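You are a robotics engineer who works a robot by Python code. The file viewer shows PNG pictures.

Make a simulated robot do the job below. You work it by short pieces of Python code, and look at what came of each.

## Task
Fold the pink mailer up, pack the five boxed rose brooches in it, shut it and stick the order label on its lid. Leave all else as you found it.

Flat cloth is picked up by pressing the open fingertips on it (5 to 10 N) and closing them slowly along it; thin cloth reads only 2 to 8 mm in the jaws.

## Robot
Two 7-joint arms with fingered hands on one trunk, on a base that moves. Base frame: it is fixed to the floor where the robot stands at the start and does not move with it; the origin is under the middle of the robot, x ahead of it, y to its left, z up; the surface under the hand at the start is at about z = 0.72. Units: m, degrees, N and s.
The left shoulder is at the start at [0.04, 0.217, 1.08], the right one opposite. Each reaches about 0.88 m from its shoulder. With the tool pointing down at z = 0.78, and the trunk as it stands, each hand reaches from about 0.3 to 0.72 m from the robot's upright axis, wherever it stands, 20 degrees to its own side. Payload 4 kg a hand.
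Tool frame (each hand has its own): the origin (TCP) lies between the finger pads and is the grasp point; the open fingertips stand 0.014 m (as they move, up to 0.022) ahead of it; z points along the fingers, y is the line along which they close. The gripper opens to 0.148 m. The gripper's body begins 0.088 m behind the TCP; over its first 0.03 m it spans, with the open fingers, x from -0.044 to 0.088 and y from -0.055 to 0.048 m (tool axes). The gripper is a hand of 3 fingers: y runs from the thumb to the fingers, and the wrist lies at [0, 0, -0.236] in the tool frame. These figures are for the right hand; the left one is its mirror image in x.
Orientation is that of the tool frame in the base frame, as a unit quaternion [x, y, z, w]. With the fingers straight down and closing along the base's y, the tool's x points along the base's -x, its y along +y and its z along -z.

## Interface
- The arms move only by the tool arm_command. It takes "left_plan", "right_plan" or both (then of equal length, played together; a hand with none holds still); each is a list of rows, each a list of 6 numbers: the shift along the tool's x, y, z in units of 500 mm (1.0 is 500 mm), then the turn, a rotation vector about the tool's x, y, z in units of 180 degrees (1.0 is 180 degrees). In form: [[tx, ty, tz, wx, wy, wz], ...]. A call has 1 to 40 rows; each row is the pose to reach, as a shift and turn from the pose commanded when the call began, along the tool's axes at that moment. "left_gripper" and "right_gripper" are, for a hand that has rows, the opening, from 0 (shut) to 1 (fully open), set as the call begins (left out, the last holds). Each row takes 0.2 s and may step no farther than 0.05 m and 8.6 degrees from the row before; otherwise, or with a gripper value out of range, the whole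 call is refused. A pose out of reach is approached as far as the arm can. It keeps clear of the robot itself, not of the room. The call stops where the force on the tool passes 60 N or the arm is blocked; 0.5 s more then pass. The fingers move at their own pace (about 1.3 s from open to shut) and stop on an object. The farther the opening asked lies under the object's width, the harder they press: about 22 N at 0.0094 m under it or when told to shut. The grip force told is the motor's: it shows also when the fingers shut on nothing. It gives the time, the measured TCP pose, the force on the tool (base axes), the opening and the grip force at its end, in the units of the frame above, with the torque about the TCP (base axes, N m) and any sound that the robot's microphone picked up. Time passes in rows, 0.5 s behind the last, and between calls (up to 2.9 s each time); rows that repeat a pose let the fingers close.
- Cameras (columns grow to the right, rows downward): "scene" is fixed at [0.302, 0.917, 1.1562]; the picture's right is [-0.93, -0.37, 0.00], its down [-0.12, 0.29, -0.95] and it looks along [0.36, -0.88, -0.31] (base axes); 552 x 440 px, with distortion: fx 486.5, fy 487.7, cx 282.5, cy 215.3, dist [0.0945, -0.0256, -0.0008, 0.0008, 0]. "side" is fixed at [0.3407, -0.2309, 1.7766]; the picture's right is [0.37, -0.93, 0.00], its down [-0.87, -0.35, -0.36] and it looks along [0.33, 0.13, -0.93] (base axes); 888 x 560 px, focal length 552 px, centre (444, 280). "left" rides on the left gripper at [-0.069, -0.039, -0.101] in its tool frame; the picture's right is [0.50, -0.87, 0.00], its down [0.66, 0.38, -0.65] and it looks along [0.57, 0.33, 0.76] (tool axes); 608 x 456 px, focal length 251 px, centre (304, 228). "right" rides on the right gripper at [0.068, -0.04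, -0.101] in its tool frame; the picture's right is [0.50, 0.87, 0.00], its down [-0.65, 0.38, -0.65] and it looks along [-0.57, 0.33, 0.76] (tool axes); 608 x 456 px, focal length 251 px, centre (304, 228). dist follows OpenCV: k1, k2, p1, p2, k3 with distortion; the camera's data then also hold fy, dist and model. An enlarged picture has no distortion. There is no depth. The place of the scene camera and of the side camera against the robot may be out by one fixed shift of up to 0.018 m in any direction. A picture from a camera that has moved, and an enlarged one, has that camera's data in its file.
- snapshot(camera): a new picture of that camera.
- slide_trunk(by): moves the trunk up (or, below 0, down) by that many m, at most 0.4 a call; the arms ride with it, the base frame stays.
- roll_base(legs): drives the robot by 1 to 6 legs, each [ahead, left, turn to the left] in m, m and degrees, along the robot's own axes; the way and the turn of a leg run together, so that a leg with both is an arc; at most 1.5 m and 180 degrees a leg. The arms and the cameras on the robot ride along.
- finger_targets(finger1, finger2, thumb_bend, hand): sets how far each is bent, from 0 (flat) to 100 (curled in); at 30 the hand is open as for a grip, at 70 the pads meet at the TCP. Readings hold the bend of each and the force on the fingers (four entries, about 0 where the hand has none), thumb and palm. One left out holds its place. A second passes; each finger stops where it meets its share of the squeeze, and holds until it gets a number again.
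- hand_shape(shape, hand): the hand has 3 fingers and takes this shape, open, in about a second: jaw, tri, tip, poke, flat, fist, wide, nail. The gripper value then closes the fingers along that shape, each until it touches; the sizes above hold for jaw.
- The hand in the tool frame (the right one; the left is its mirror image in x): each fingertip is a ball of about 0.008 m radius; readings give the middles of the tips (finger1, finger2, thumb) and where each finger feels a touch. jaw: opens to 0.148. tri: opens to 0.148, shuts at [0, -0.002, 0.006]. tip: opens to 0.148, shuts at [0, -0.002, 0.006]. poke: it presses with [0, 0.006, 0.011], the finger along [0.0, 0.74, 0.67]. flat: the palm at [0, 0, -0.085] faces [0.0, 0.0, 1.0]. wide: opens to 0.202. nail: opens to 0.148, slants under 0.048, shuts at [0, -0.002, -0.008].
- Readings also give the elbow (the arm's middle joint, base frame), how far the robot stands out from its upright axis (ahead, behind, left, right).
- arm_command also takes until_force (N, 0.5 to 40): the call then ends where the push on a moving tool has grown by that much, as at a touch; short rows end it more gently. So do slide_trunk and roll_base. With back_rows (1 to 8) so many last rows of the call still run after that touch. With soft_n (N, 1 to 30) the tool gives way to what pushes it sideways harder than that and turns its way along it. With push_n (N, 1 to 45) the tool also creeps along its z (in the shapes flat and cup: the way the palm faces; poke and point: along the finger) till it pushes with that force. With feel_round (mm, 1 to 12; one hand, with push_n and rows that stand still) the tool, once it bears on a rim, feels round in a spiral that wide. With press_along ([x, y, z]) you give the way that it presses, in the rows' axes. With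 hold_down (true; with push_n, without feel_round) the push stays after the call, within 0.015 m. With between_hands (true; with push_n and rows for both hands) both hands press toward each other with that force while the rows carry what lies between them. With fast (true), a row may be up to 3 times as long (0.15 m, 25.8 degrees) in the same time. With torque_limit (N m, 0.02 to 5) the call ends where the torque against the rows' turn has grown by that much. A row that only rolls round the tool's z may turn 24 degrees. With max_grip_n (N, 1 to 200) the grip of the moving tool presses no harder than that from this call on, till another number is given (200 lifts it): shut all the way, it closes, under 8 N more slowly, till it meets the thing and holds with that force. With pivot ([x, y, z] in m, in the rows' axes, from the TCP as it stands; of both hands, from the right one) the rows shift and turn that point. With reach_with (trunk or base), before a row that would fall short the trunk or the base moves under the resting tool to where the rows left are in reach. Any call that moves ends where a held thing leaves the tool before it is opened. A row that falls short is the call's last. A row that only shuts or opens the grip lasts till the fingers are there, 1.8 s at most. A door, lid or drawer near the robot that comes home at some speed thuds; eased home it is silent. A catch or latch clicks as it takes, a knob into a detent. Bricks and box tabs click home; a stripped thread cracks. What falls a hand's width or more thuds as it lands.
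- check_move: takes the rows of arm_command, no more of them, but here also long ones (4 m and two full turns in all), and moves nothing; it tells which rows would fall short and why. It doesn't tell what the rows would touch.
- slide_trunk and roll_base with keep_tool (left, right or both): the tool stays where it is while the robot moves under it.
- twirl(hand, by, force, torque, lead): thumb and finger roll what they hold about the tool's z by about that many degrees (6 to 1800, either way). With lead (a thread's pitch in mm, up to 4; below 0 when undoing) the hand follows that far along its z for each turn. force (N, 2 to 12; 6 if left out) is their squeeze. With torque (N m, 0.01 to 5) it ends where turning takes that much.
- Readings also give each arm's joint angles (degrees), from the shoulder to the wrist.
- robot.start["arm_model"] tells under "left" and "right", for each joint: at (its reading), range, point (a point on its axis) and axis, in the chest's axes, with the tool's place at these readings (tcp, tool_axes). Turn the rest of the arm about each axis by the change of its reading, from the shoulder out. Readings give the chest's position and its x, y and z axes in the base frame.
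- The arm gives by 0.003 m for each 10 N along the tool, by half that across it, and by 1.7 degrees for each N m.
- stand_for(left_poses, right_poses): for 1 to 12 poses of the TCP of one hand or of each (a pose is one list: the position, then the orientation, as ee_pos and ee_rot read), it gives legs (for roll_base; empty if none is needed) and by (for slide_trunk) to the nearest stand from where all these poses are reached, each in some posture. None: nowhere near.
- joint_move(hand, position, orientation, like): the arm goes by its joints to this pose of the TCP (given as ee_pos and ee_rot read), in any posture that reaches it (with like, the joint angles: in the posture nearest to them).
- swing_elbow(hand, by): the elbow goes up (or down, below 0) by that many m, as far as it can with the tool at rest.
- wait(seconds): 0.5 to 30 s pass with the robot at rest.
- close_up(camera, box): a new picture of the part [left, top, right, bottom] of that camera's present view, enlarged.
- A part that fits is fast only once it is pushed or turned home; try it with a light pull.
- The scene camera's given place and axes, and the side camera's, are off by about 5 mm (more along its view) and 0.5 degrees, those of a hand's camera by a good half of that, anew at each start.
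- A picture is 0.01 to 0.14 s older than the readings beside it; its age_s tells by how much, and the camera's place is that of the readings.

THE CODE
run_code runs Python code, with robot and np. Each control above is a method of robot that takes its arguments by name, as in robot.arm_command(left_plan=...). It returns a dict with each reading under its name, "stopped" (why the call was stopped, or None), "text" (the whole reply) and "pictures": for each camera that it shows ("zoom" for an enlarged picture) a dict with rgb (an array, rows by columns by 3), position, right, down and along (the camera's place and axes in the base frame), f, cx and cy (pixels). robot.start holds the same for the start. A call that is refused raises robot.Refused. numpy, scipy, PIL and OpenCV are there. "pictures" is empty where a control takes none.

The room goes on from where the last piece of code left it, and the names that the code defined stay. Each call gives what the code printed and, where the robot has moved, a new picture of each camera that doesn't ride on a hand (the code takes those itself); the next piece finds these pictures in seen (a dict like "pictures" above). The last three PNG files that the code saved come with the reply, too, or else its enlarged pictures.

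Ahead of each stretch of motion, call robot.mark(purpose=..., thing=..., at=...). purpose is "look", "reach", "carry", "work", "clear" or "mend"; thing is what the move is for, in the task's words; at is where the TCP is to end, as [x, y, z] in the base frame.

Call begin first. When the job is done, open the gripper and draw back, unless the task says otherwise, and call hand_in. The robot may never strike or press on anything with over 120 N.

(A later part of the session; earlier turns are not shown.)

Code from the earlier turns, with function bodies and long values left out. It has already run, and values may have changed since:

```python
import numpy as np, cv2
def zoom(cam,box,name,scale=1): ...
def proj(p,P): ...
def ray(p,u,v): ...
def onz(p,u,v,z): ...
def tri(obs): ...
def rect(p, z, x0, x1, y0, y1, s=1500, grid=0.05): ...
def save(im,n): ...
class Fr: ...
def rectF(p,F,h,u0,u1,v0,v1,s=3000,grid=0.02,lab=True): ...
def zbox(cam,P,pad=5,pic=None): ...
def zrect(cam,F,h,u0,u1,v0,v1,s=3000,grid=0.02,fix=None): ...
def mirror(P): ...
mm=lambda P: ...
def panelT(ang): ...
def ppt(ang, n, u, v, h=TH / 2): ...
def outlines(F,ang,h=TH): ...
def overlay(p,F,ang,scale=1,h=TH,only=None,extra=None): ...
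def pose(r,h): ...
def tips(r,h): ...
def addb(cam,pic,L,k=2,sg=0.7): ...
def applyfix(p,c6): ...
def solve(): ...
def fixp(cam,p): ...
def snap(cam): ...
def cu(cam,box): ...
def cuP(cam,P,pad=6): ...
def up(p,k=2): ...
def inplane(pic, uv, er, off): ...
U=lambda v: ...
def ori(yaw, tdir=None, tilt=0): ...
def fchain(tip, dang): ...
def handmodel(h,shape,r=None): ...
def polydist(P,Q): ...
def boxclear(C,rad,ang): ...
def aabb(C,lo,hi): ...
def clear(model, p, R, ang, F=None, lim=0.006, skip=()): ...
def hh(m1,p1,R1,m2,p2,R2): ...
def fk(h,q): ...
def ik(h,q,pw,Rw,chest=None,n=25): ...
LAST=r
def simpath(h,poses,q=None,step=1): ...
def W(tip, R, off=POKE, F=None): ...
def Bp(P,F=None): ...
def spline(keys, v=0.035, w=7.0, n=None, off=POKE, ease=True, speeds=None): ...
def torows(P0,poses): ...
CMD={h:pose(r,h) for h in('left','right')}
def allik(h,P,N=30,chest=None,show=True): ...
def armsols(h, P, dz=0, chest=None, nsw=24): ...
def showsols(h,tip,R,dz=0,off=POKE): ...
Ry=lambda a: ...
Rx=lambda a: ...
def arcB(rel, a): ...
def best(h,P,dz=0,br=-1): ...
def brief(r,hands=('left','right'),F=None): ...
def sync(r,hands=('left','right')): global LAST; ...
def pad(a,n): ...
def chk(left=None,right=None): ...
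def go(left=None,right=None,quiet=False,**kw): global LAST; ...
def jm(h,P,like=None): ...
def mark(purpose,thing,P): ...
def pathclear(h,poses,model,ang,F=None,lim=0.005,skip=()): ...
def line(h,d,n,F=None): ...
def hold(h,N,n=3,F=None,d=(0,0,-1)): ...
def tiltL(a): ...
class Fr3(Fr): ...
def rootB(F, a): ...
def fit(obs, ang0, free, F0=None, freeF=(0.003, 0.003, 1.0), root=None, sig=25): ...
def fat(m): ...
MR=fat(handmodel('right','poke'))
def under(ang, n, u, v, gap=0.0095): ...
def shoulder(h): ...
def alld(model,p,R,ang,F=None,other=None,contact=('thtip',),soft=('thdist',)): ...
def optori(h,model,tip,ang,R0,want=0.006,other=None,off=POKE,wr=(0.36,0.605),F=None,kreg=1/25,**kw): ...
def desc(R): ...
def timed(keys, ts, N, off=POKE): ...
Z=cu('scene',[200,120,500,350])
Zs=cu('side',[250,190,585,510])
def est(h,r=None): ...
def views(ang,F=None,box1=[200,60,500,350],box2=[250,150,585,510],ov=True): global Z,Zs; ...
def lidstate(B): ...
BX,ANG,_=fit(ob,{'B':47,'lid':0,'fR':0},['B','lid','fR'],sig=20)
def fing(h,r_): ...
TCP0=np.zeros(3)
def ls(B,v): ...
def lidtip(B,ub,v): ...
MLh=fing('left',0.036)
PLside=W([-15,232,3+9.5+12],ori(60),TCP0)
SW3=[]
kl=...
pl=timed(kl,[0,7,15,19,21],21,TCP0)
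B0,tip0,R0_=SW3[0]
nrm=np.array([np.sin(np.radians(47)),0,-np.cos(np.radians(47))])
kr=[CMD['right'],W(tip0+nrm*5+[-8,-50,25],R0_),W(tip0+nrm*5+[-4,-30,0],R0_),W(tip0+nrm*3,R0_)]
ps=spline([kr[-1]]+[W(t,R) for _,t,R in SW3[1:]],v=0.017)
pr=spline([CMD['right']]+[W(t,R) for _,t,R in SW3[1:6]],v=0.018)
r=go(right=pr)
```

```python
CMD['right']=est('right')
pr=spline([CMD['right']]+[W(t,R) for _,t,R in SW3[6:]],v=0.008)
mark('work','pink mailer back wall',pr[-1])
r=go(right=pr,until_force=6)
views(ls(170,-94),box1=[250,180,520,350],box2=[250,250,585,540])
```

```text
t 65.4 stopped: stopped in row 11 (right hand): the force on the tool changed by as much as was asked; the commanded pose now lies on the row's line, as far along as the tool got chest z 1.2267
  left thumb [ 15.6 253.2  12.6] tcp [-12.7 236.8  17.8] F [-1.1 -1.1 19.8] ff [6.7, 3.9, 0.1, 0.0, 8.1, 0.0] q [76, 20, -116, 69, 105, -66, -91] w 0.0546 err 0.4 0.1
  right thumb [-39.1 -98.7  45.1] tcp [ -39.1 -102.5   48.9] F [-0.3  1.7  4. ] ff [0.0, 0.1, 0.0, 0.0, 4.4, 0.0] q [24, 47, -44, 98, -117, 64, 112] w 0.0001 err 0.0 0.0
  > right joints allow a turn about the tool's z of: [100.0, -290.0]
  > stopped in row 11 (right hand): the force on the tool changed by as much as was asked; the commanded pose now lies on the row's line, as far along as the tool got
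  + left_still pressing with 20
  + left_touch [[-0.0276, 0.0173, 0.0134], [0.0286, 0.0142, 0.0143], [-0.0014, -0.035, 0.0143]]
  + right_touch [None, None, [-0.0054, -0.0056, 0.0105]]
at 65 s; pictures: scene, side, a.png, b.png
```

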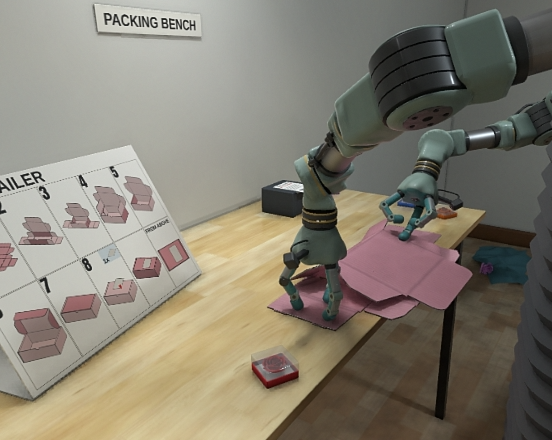

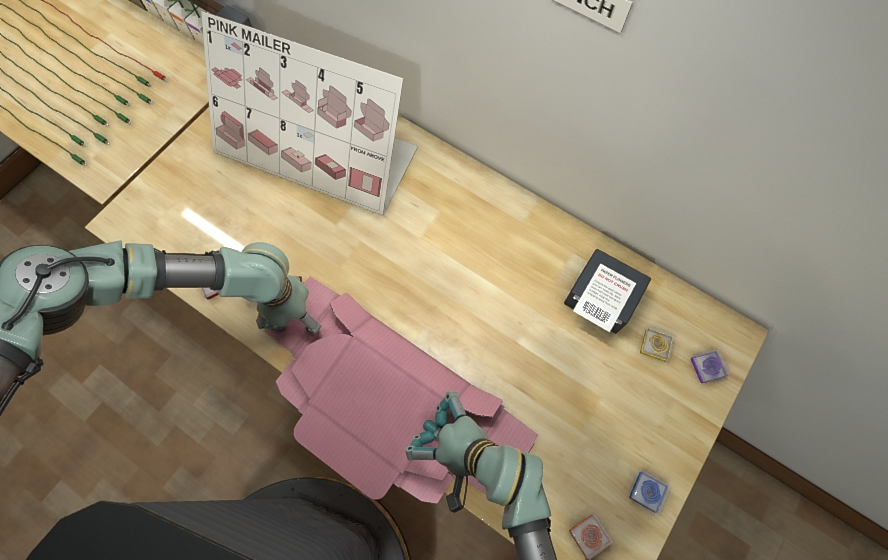

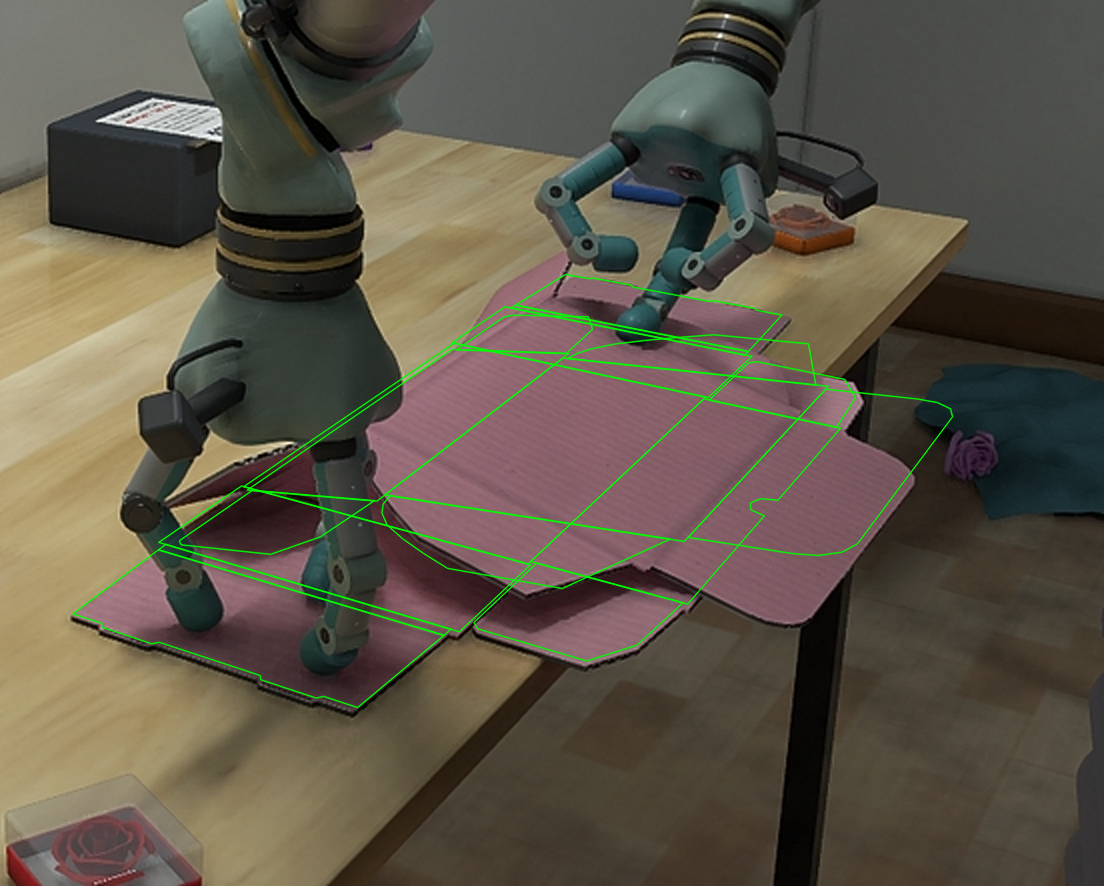

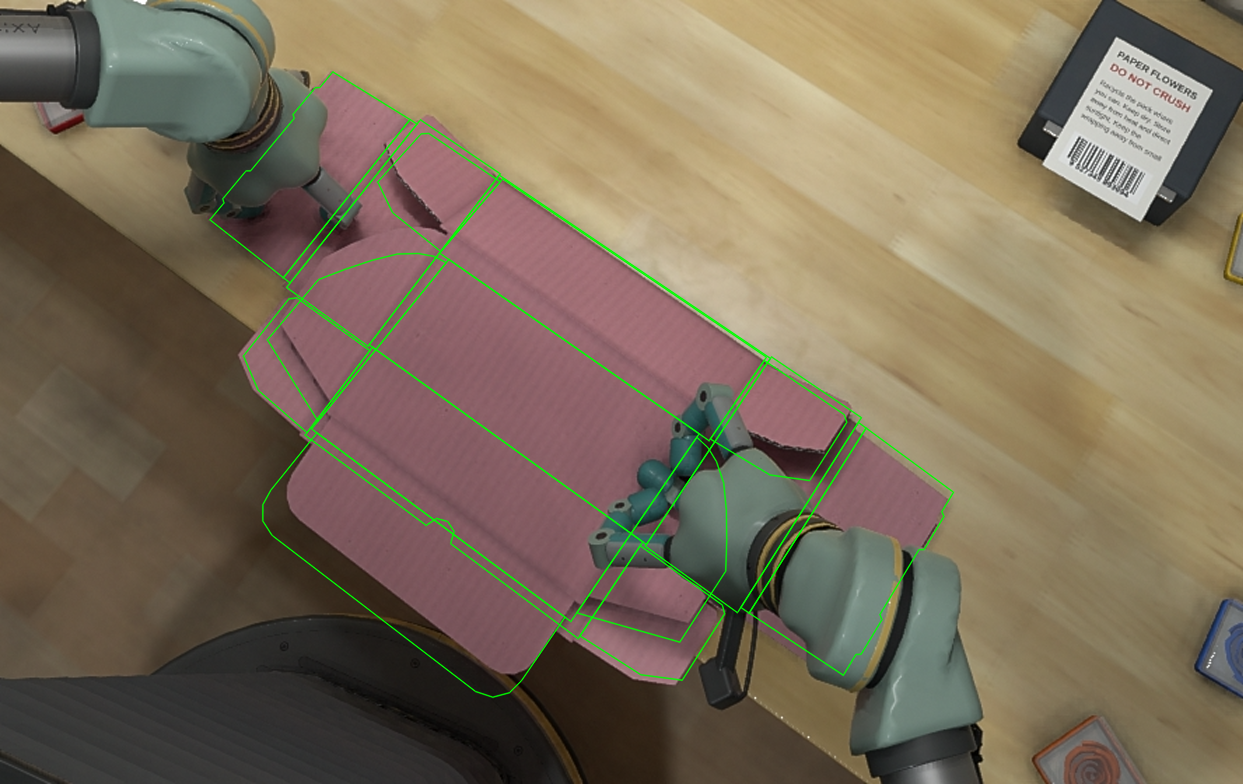

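```python
ob=[(Z,2,'iL',70.5,273.8,3,71,616),(Z,2,'iL',-70.5,273.8,3,355,710),(Z,2,'fL',268.7,174,0,528,594),(Z,2,'lid',298.5,108.7,0,640,565),(Z,2,'iR',-70.5,-273.8,3,791,319),(Z,2,'eFL',-132.7,188.3,3,585,666),
    (Zs,1.4,'iR',70.5,-273.8,3,948,497),(Zs,1.4,'eFL',-132.7,188.3,3,239,355),(Zs,1.4,'eFR',-132.7,-188.3,3,676,684),(Zs,1.4,'B',150,117,0,447,234),(Zs,1.4,'eBR',132.7,-188.3,0,826,450),(Zs,1.4,'eBL',132.7,188.3,0,386,145),(Zs,1.4,'lid',298.5,-108.7,0,575,604)]
BX,ANG,_=fit(ob,{'B':145,'lid':45,'fR':0,'eBL':-15,'eBR':-15},['B','lid','eBL','eBR'],sig=20,freeF=(0.005,0.005,2))
save(overlay(Z,BX,ANG,2,h=0),'a.png'); save(overlay(Zs,BX,ANG,1.4,h=0),'b.png')
save(up(snap('left')),'c.png')
```

```text
shift [-2.7  1.3  0. ] turn -0.63 {'B': 144.0, 'lid': 48.8, 'fR': 0.0, 'eBL': -12.9, 'eBR': -13.9} res mm [0.3, -0.8, -0.2, -0.2, 0.1, -0.5, 4.0, 0.5, -0.6, -0.8, 0.2, -0.8, 0.4, 1.3, 0.7, -0.4, -0.8, 0.0, -3.5, -5.9, -1.8, -0.2, -0.1, -0.1, 3.2, -0.0]
at 65 s; pictures: a.png, b.png, c.png
```

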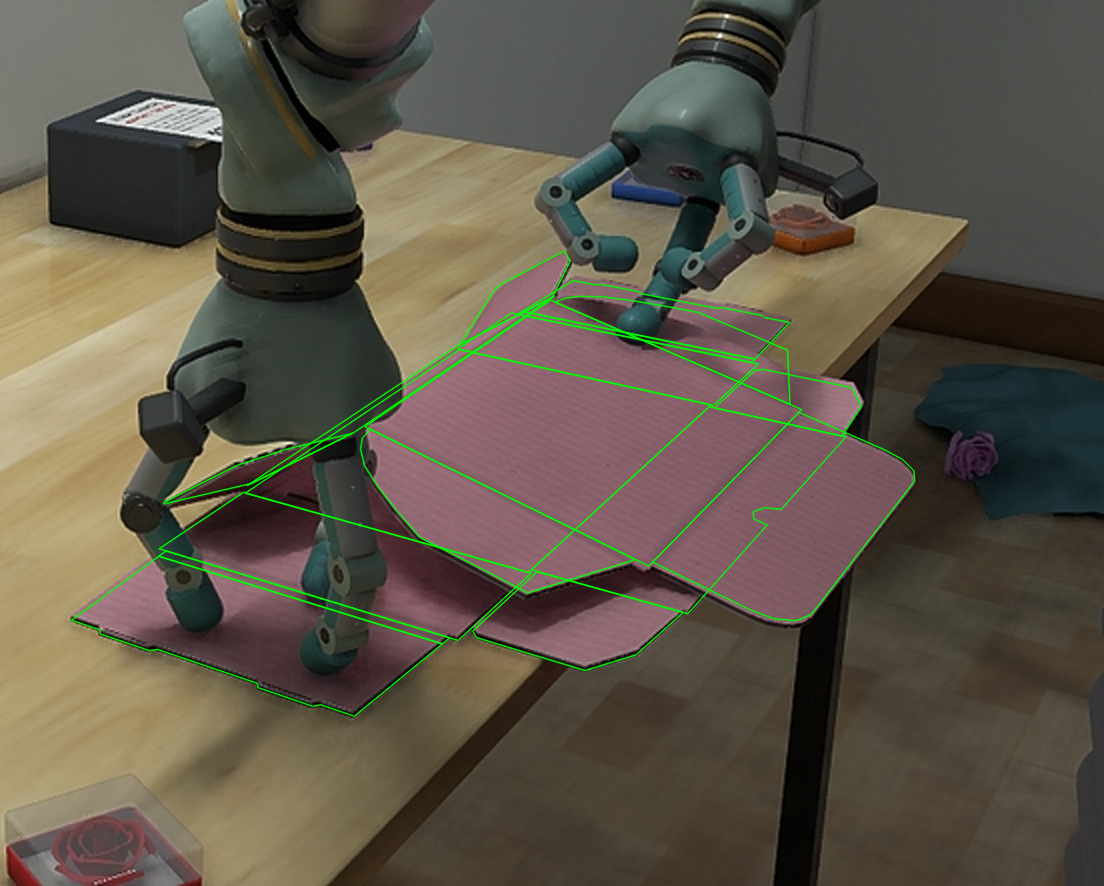

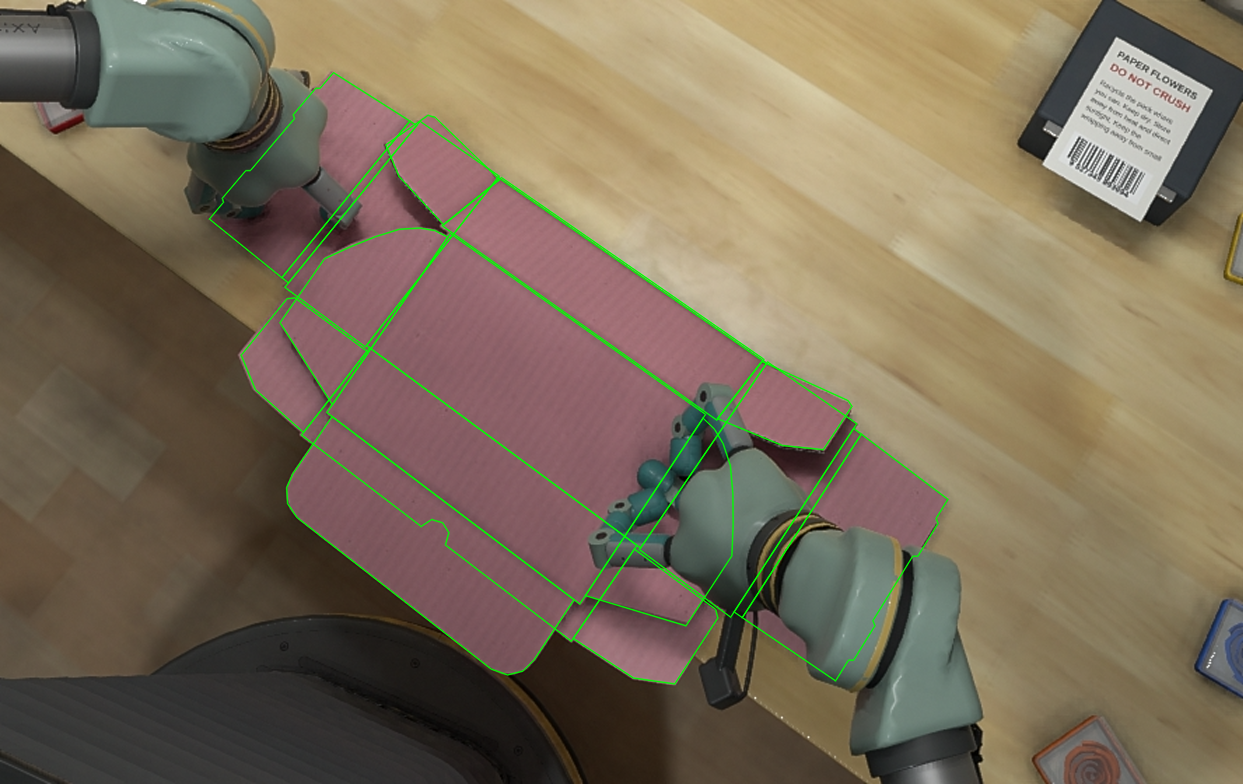

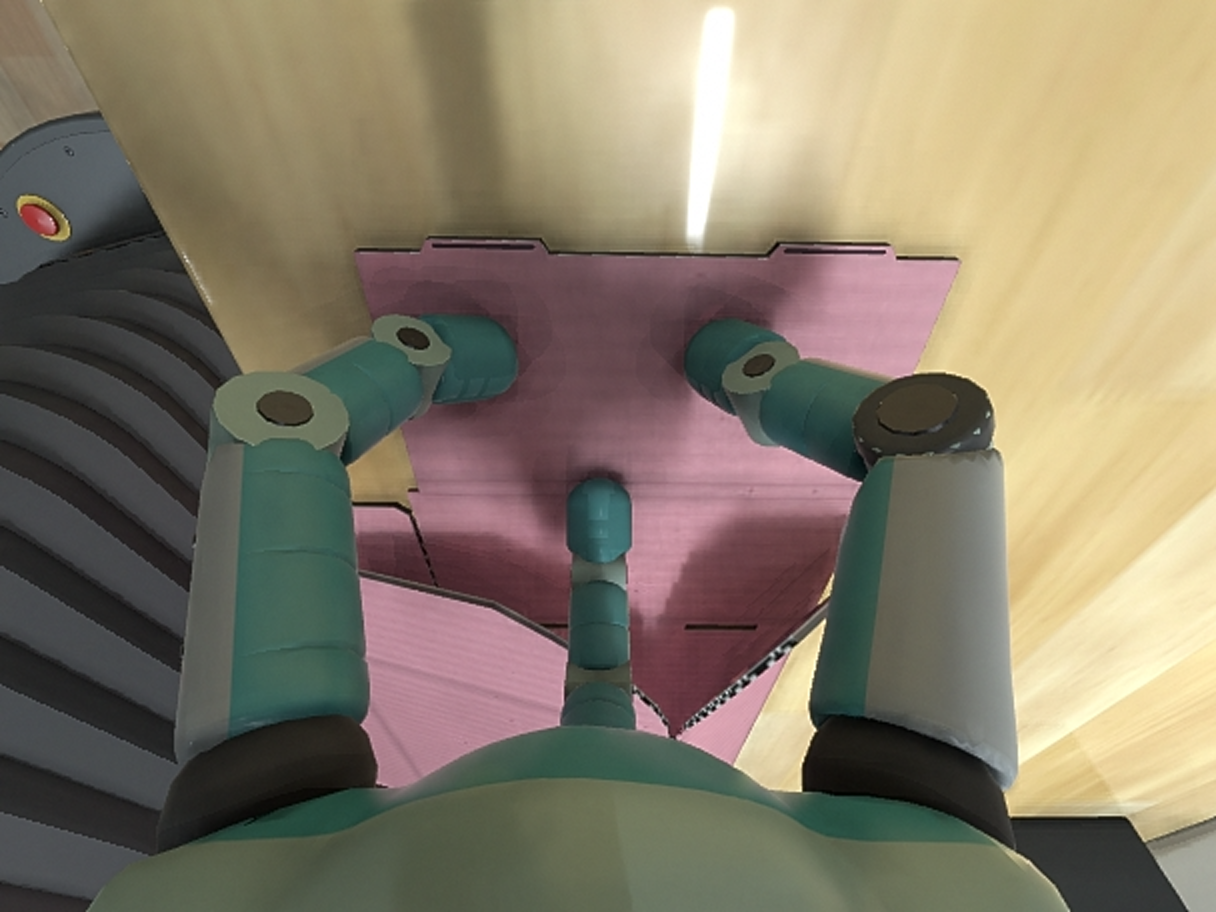

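```python
CMD['right']=est('right')
kr=[CMD['right'],W([-32,-118,72],ori(88,88,46)),W([-18,-142,98],SW3[5][2]),W([4,-158,122],SW3[4][2]),W([40,-163,140],SW3[3][2]),W([88,-166,144],SW3[2][2]),W([122,-176,134],SW3[2][2]),W([128,-215,122],ori(92,75,66))]
pr=spline(kr,v=0.022); print(len(pr))
mark('clear','pink mailer back wall',pr[-1])
r=go(right=pr)
views({'B':66,'lid':20},ov=False)
```

```text
17
t 69.9 stopped: None chest z 1.2268
  left thumb [ 15.6 252.1  12.5] tcp [-12.5 235.4  17.8] F [-1.7 -0.4 19.9] ff [6.5, 4.5, 0.0, 0.0, 8.3, 0.1] q [76, 20, -116, 70, 105, -66, -91] w 0.0552 err 0.5 0.1
  right thumb [ 129.8 -214.   118.2] tcp [ 128.7 -219.   120.1] F [0.1 0.9 0.1] ff [0.1, 0.1, 0.1, 0.0, 0.0, 0.0] q [33, 45, -30, 55, -80, 77, 49] w 0.0001 err 2.9 0.4
  > right joints allow a turn about the tool's z of: [120.0, -220.0]
  + left_still pressing with 20
  + left_touch [[-0.0284, 0.017, 0.0126], [0.0283, 0.0146, 0.0144], [-0.0002, -0.035, 0.014]]
at 70 s; pictures: scene, side, a.png, b.png
```

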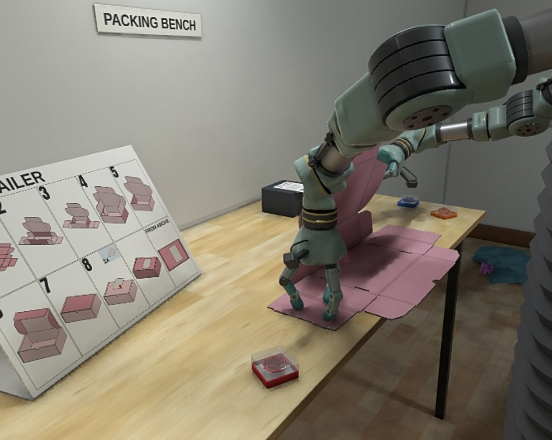

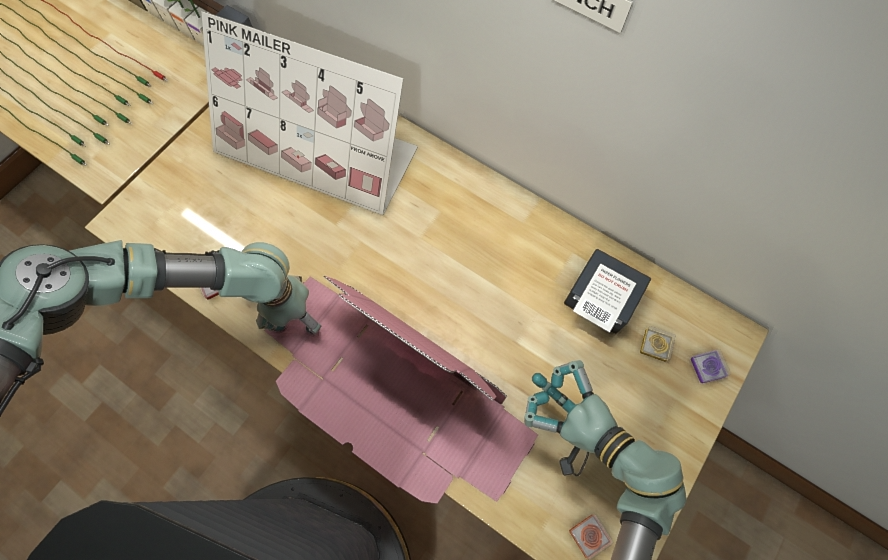

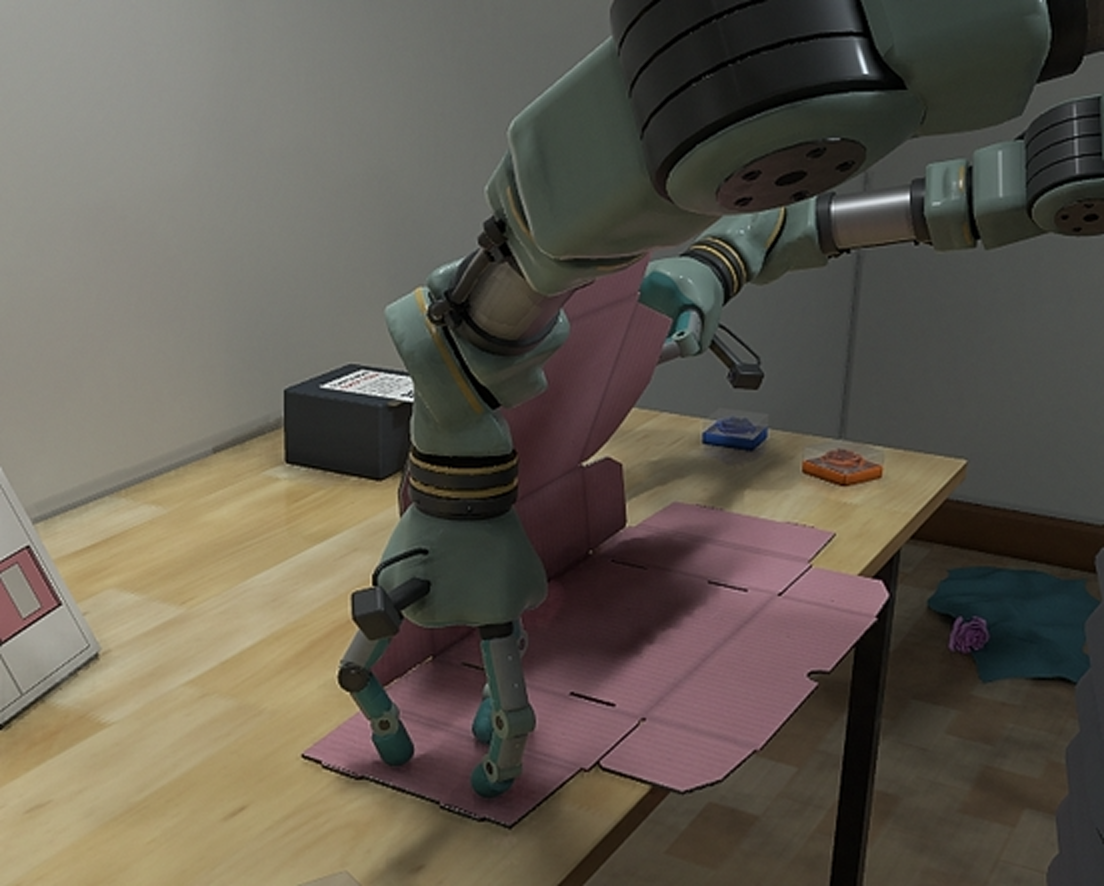

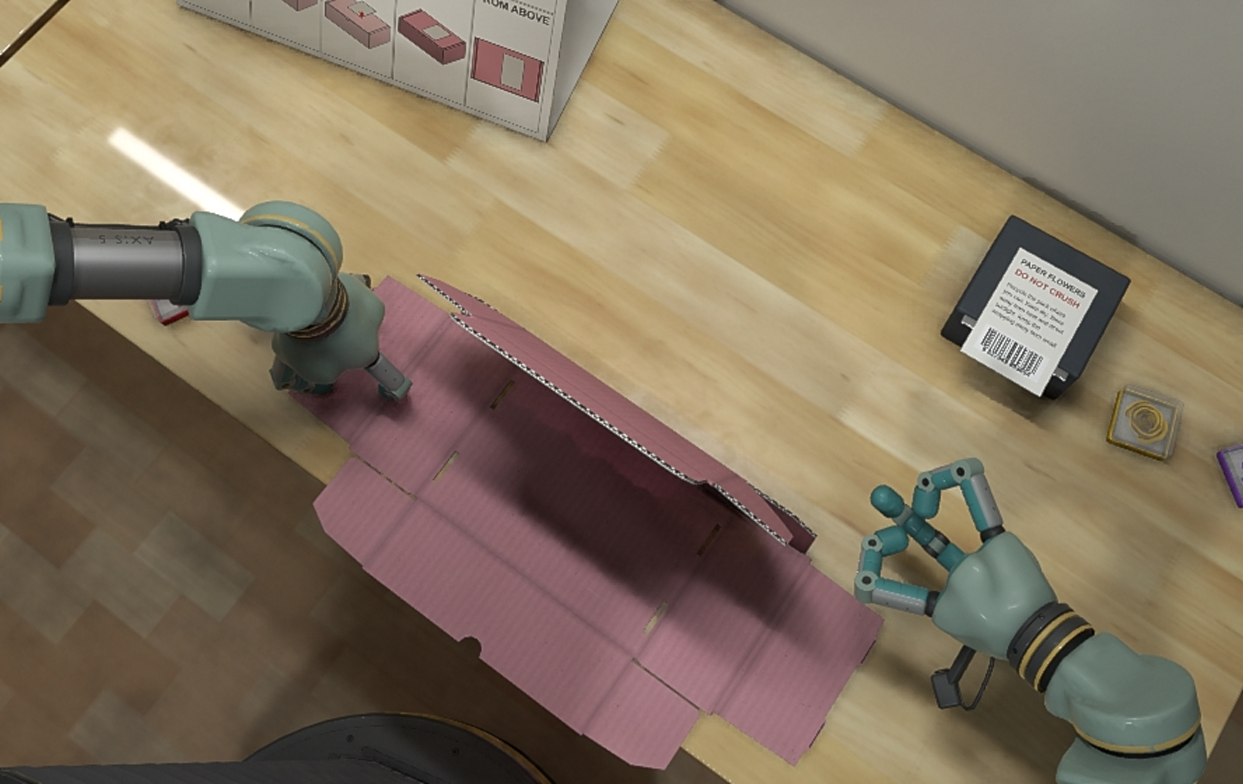

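```python
ob=[(Z,2,'iL',70.5,273.8,3,302,754),(Z,2,'iL',-70.5,273.8,3,510,824),(Z,2,'iR',-70.5,-273.8,3,834,534),(Z,2,'eBR',132.7,-188.3,3,623,464),(Z,2,'fR',268.7,-174,3,672,321),(Z,2,'B',150,-117,3,584,465),
    (Zs,1.4,'iR',70.5,-273.8,3,883,622),(Zs,1.4,'iR',-70.5,-273.8,3,795,766),(Zs,1.4,'eFL',-132.7,188.3,3,314,504),(Zs,1.4,'eFR',-132.7,-188.3,3,664,769),(Zs,1.4,'eBR',132.7,-188.3,1.5,815,538),(Zs,1.4,'fL',268.7,174,1.5,418,277),(Zs,1.4,'fR',268.7,-174,1.5,788,543)]
BX,ANG,_=fit(ob,{'B':88,'lid':20,'fR':5},['B','lid','fR','eBR'],sig=15,freeF=(0.005,0.005,2))
save(overlay(Z,BX,ANG,2),'a.png'); save(overlay(Zs,BX,ANG,1.4),'b.png')
Zr=snap('right'); save(overlay(Zr,BX,ANG,2),'c.png')
```

```text
shift [-0.1 -0.2  0. ] turn -0.05 {'B': 83.0, 'lid': 24.4, 'fR': 5.7, 'eBR': -0.7} res mm [-0.1, -1.0, 0.9, -0.4, 1.1, -1.1, 0.2, 0.4, -0.7, -0.2, -0.2, 0.9, 1.7, -1.6, -0.7, 0.6, 0.2, -0.6, 0.1, 0.1, 0.4, 0.0, -0.9, -0.4, -0.9, 0.2]
at 70 s; pictures: a.png, b.png, c.png
```

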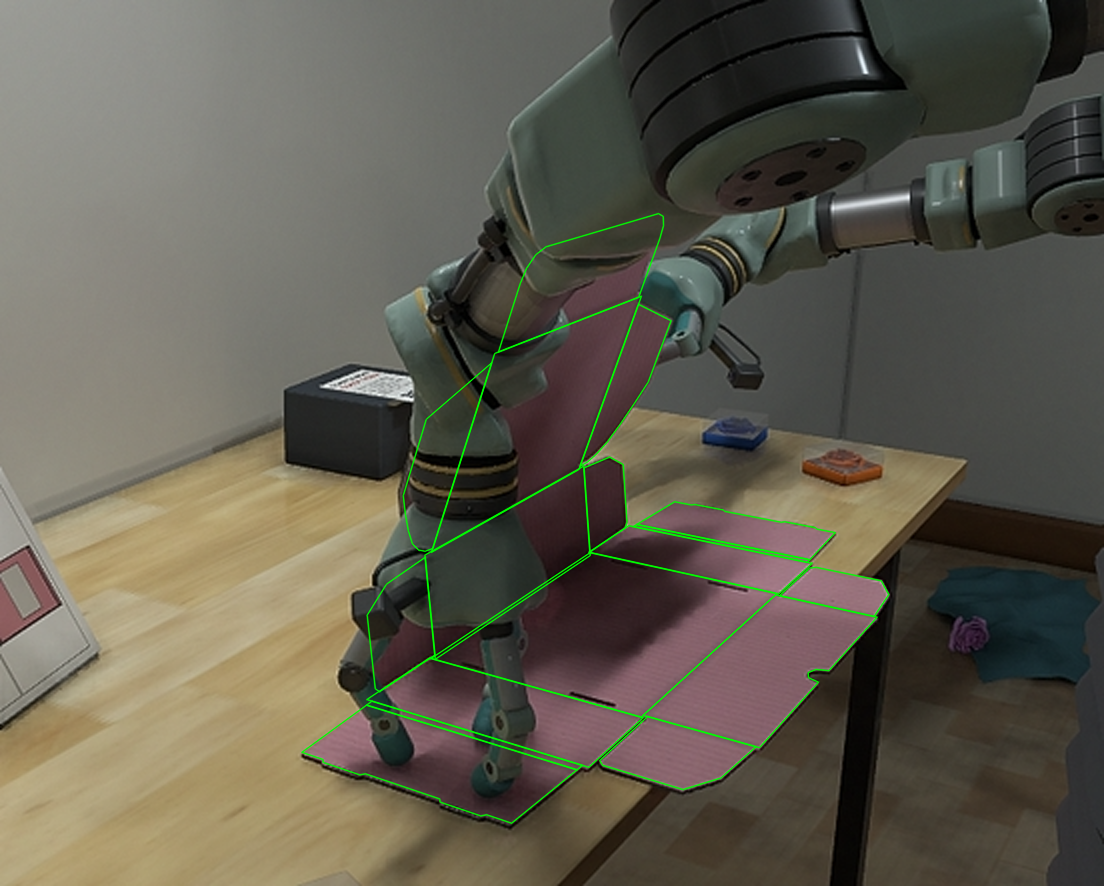

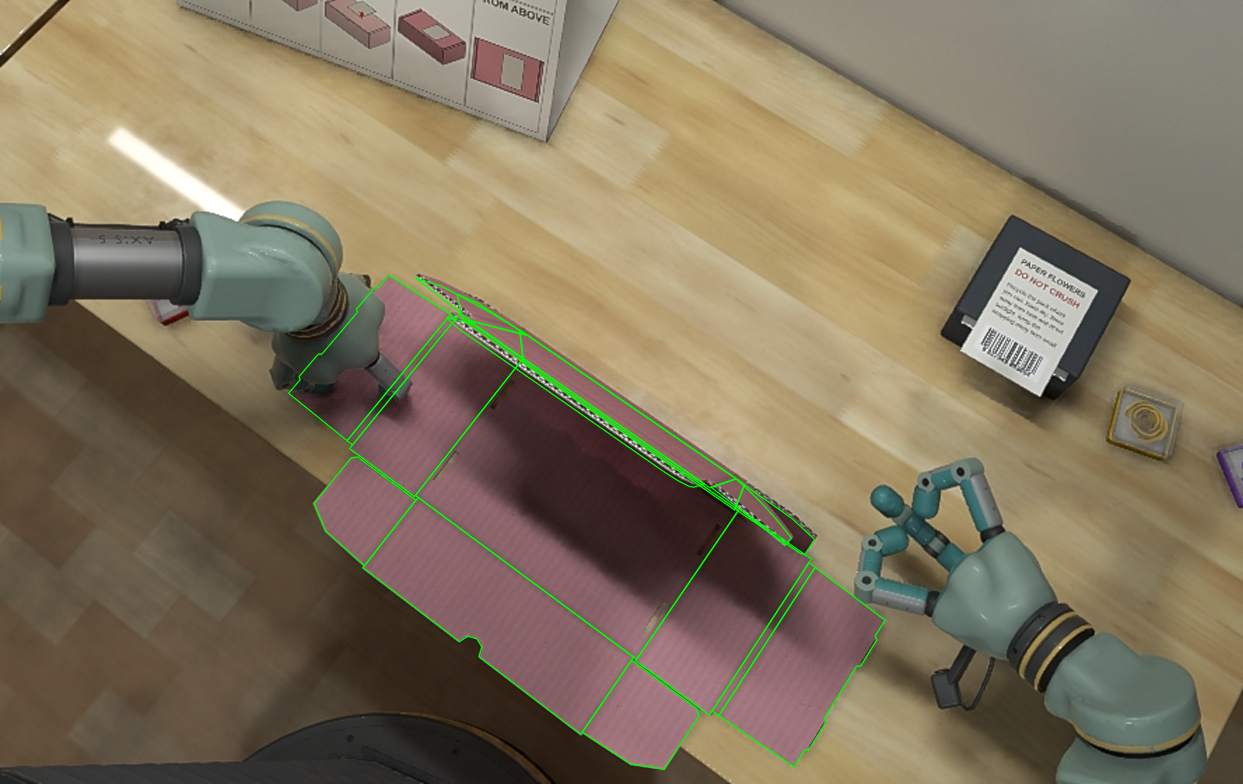

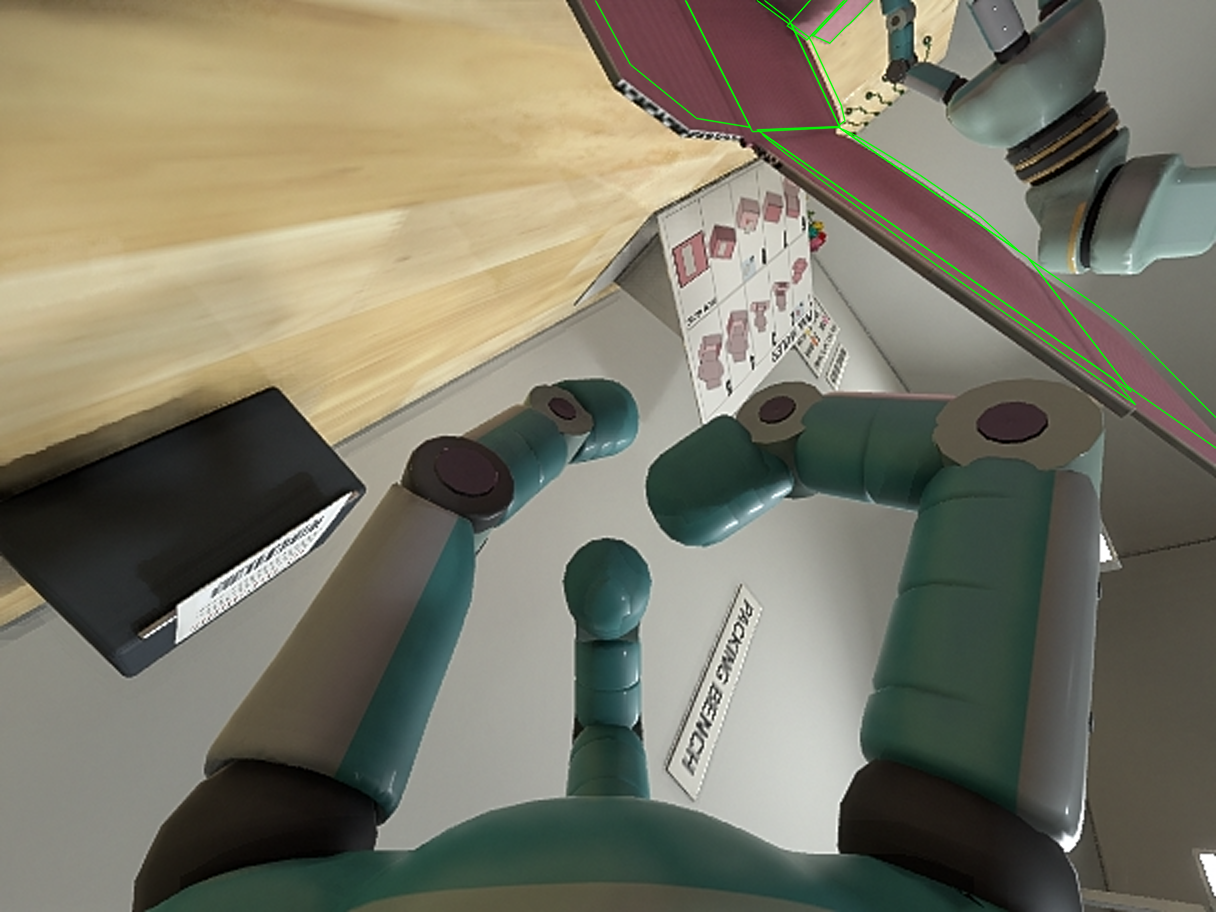

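```python
MLc=fing('left',0.008)
PLb=W([27,45,18],ori(-150),TCP0)
AB={'B':74,'lid':20,'fR':5}
print(clear(MLc,*Bp(PLb),dict(AB,F=142),lim=0.015))
SF=[]
for a_,lev in ((0,61),(25,60),(50,59),(75,58),(100,57),(122,56),(141,56)):
    a=dict(AB,F=a_); tip=under(a,'F',-76.3-lev,-50)
    R=optori('right',MR,tip,a,ori(55,55,42 if a_<100 else 38),want=0.004,wr=(0.37,0.615),kreg=1/8,other=(MLc,*Bp(PLb))); P=W(tip,R); SF.append((a_,tip,R))
    print(a_,tip.round(),desc(R),clear(MR,*Bp(P),a,lim=0.005,skip=('thtip',)),hh(MR,*Bp(P),MLc,*Bp(PLb))[0],best('right',P,0,1),best('right',P,0,-1))
CMD['left']=est('left'); CMD['right']=est('right')
kl=[CMD['left'],W([-25,232,42],ori(-150),TCP0),W([-52,165,48],ori(-150),TCP0),W([-45,70,45],ori(-150),TCP0),W([10,47,36],ori(-150),TCP0),W([27,45,25],ori(-150),TCP0)]
pl=timed(kl,[0,3,7,12,17,20],22,TCP0)
R0_=SF[0][2]
kr=[CMD['right'],W([20,-255,105],ori(85,75,55)),W([-140,-190,60],ori(65,62,45)),W([-180,-100,5],R0_),W([-166,-78,-14],R0_),W(SF[0][1]+[0,0,-4],R0_)]
pr=timed(kr,[0,5,11,16,19,22],22)
print(pathclear('left',pl,fing('left',0.02),ANG,lim=0.005),pathclear('right',pr,MR,ANG),min(hh(MR,*a,MLc,*b)[0] for a,b in zip(pr,pl)))
print(chk(pl,pr))
pf=spline([kr[-1]]+[W(t,R) for _,t,R in SF[1:]],v=0.012); print(len(pf),chk(None,pr+pf))
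```

```text
{'base:f1tip': -0.5, 'base:thdist': 4.3, 'base:f2tip': -0.5, 'base:f2dist': 4.3, 'base:f1dist': 4.3, 'base:thtip': -0.5, 'F:f1prox': 1.7, 'F:f1mid': 4.8, 'lid:wrist': 6.9, 'lid:palm': 14.8, 'tuck:wrist': -7.0, 'table:f1tip': 2.5, 'table:thdist': 7.3, 'table:f2tip': 2.5, 'table:f2dist': 7.3, 'table:f1dist': 7.3, 'table:thtip': 2.5}
0 [-137.  -50.  -10.] [54, 54, 48] {'F:thmid': 3.0, 'F:thdist': 0.5} 144 ([50, 43, -122, 115, 135, 57, -99], 25) ([44, 45, -114, 115, -13, -54, 103], 29)
25 [-135.  -50.   17.] [55, 55, 42] {'F:thdist': 1.3} 131 ([59, 42, -126, 122, 148, 60, -106], 16) ([50, 46, -114, 122, 4, -58, 93], 22)
50 [-123.  -50.   40.] [59, 65, 40] {'F:f2tip': 2.6, 'F:thdist': 1.8} 110 ([72, 41, -136, 123, 156, 47, -98], 8) ([55, 49, -111, 122, 16, -46, 78], 22)
75 [-102.  -50.   55.] [61, 64, 39] {'F:f2dist': 3.1, 'F:f2tip': 2.3, 'F:thdist': 2.4} 95 ([78, 39, -139, 123, 159, 46, -97], 5) ([58, 49, -110, 123, 23, -47, 72], 21)
100 [-77. -50.  60.] [55, 55, 38] {'F:thdist': 3.0} 87 ([79, 38, -138, 122, 162, 53, -98], 2) ([59, 48, -108, 122, 26, -54, 79], 22)
122 [-56. -50.  55.] [55, 55, 38] {'F:thdist': 2.7} 78 ([82, 36, -140, 118, 163, 48, -93], 1) ([60, 47, -108, 118, 28, -50, 75], 26)
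141 [-40. -50.  45.] [55, 55, 38] {'F:thdist': 2.2} 67 ([82, 35, -142, 114, 162, 44, -88], 2) ([60, 46, -108, 114, 28, -46, 73], 30)
{'iL:f1tip': (-2.9, 0), 'iL:thdist': (2.2, 0), 'iL:f2tip': (-2.9, 0), 'iL:f2dist': (2.1, 0), 'iL:f1dist': (2.1, 0), 'iL:thtip': (-2.8, 0), 'table:thtip': (0.2, 0), 'table:f1tip': (0.1, 0), 'table:f2tip': (0.1, 0), 'tuck:wrist': (-62.0, 18), 'lid:wrist': (-29.7, 19), 'lid:palm': (-9.4, 19), 'lid:neck': (-14.0, 19), 'tuck:neck': (-8.1, 18), 'base:thtip': (3.1, 19), 'base:f1tip': (3.1, 19), 'base:f2tip': (3.1, 19), 'B:thprox': (4.4, 19), 'lid:thprox': (4.0, 19)} {'F:f2dist': (2.8, 19), 'F:f2tip': (2.0, 20), 'F:thtip': (4.0, 21), 'F:thdist': (4.5, 21)} 145
right hand would fall short: row 16, 17, 18, 19, 20, 21, 22 (row 16: the arm would meet the robot's body; short by 0.016 m and 2.0 degrees; another posture of the arm reaches the last pose; with reach_with the robot looks for a place from which the rows are in reach)
left fingertips at the last pose, as now bent (base frame): [[0.51, -0.022, 0.737], [0.525, -0.077, 0.736], [0.566, -0.036, 0.735]]
right fingertips at the last pose, as now bent (base frame): [[0.328, -0.107, 0.737], [0.348, -0.133, 0.737], [0.354, -0.105, 0.704]]
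15 right hand would fall short: row 16, 17, 18, 19, 20, 21, 22, 23, 24, 25, 26, 27, 28, 29, 30, 31, 32, 33, 34, 35, 36, 37 (row 16: the arm would meet the robot's body; short by 0.016 m and 2.0 degrees; another posture of the arm reaches the last pose; with reach_with the robot looks for a place from which the rows are in reach)
right fingertips at the last pose, as now bent (base frame): [[0.427, -0.126, 0.799], [0.448, -0.152, 0.8], [0.449, -0.128, 0.763]]
at 70 s; pictures: scene, side
```

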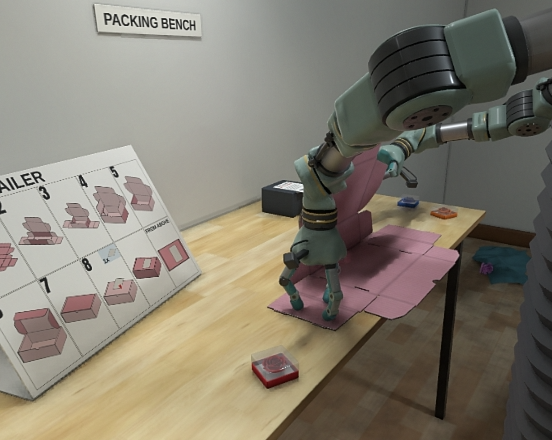

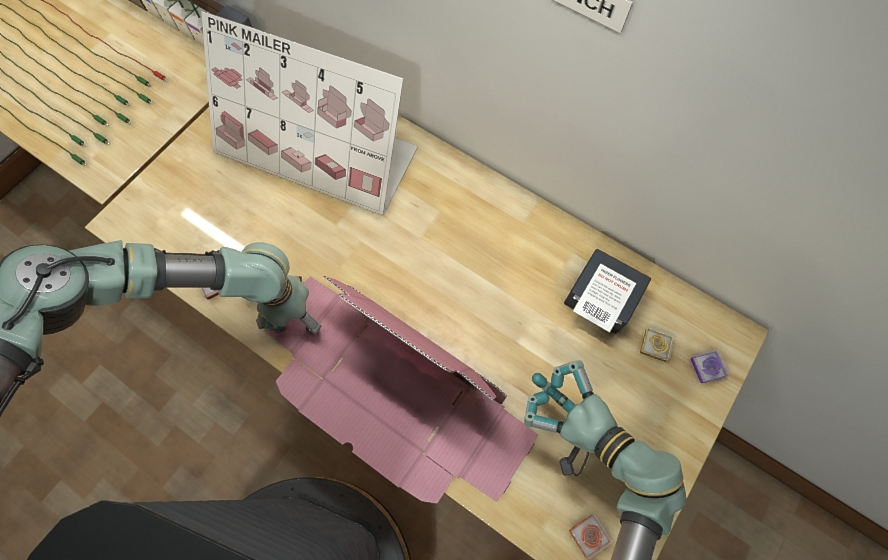

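```python
oLb=ori(-172,0,8); PLb=W([27,45,18],oLb,TCP0)
for B_,l_ in ((83,24.4),(78,22),(75,20.5)): print(B_,clear(MLc,*Bp(PLb),{'B':B_,'lid':l_,'F':142},lim=0.012,skip=('f1tip','f2tip','thtip','f1dist','f2dist','thdist')))
def jsim(h,q1,model,ang,lim=0.02,other=None):
    cp,cR=np.array(LAST['chest position']),np.array(LAST['chest axes']).T
    for k in np.linspace(0,1,11):
        q=np.array(LAST[h+'_joint angles'])*(1-k)+np.array(q1)*k; t,Rc,_,pt=fk(h,q); P=Bp((cR@t+cp,cR@Rc))
        print((P[0]*1000).round(),clear(model,*P,ang,lim=lim),hh(model,*P,*other)[0] if other else '')
PR_pre=W([-185,-105,30],ori(55,55,46)); b=best('right',PR_pre,0,-1); print(b)
jsim('right',b[0],MR,ANG)
```

```text
83 {'F:f1prox': 4.6, 'F:f1mid': 9.5, 'B:thprox': 9.5, 'lid:cam': 9.1, 'lid:wrist': -4.7, 'lid:palm': 5.5, 'lid:neck': 11.3, 'tuck:wrist': -30.1, 'fL:cam': 3.9}
78 {'F:f1prox': 4.6, 'F:f1mid': 9.5, 'tuck:wrist': 1.4}
75 {'F:f1prox': 4.6, 'F:f1mid': 9.5}
([43, 56, -117, 129, -15, -57, 100], 15)
[ 126. -220.  124.] {} 
[ 128. -183.  121.] {'fR:f1prox': 15.1, 'fR:f1mid': 14.6} 
[ 120. -145.  116.] {'fR:f1tip': 19.8, 'fR:f1dist': 6.5, 'fR:f1prox': -5.7, 'fR:f1mid': -8.5} 
[ 102. -110.  110.] {'lid:f1tip': 10.7, 'lid:thdist': 15.5, 'lid:f1mid': 3.2, 'lid:f1dist': 2.1, 'lid:thtip': 16.2, 'lid:thmid': 19.2, 'fR:f1tip': -3.3, 'fR:thdist': 15.2, 'fR:f1mid': -0.2, 'fR:f1prox': 6.3, 'fR:palm': -12.2, 'fR:f1dist': -9.5, 'fR:thtip': 16.7, 'fR:thmid': 15.2, 'fR:thprox': 15.8} 
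[ 75. -81. 102.] {'B:thmid': 12.0, 'B:thdist': 14.2, 'B:thprox': 13.3, 'B:thtip': 19.0, 'lid:f1tip': 11.9, 'lid:thdist': -9.4, 'lid:f2tip': -3.3, 'lid:f2dist': 1.3, 'lid:f1dist': 15.8, 'lid:thtip': -9.5, 'lid:thmid': -5.8, 'lid:thprox': 11.4, 'lid:f2mid': 16.3, 'eBR:thmid': 13.1, 'eBR:thprox': 12.2, 'fR:f2prox': 9.9, 'fR:f1tip': 14.1, 'fR:thdist': 9.6, 'fR:f2tip': -2.0, 'fR:palm': -16.0, 'fR:f2dist': 2.8, 'fR:f1dist': 19.0, 'fR:thmid': -3.0, 'fR:neck': 7.6, 'fR:thprox': -2.5, 'fR:f2mid': 18.5} 
[ 40. -60.  91.] {'lid:f2prox': -9.5, 'lid:f2dist': 3.0, 'lid:f2tip': 17.5, 'lid:f2mid': -8.5, 'fR:f2prox': -8.8, 'fR:palm': 5.1, 'fR:f2mid': 9.7} 
[  1. -49.  78.] {'lid:f2prox': 19.1} 
[-43. -49.  64.] {} 
[-90. -60.  50.] {} 
[-139.  -81.   39.] {} 
[-188. -111.   33.] {}
at 70 s; pictures: none, as the robot has not moved
```

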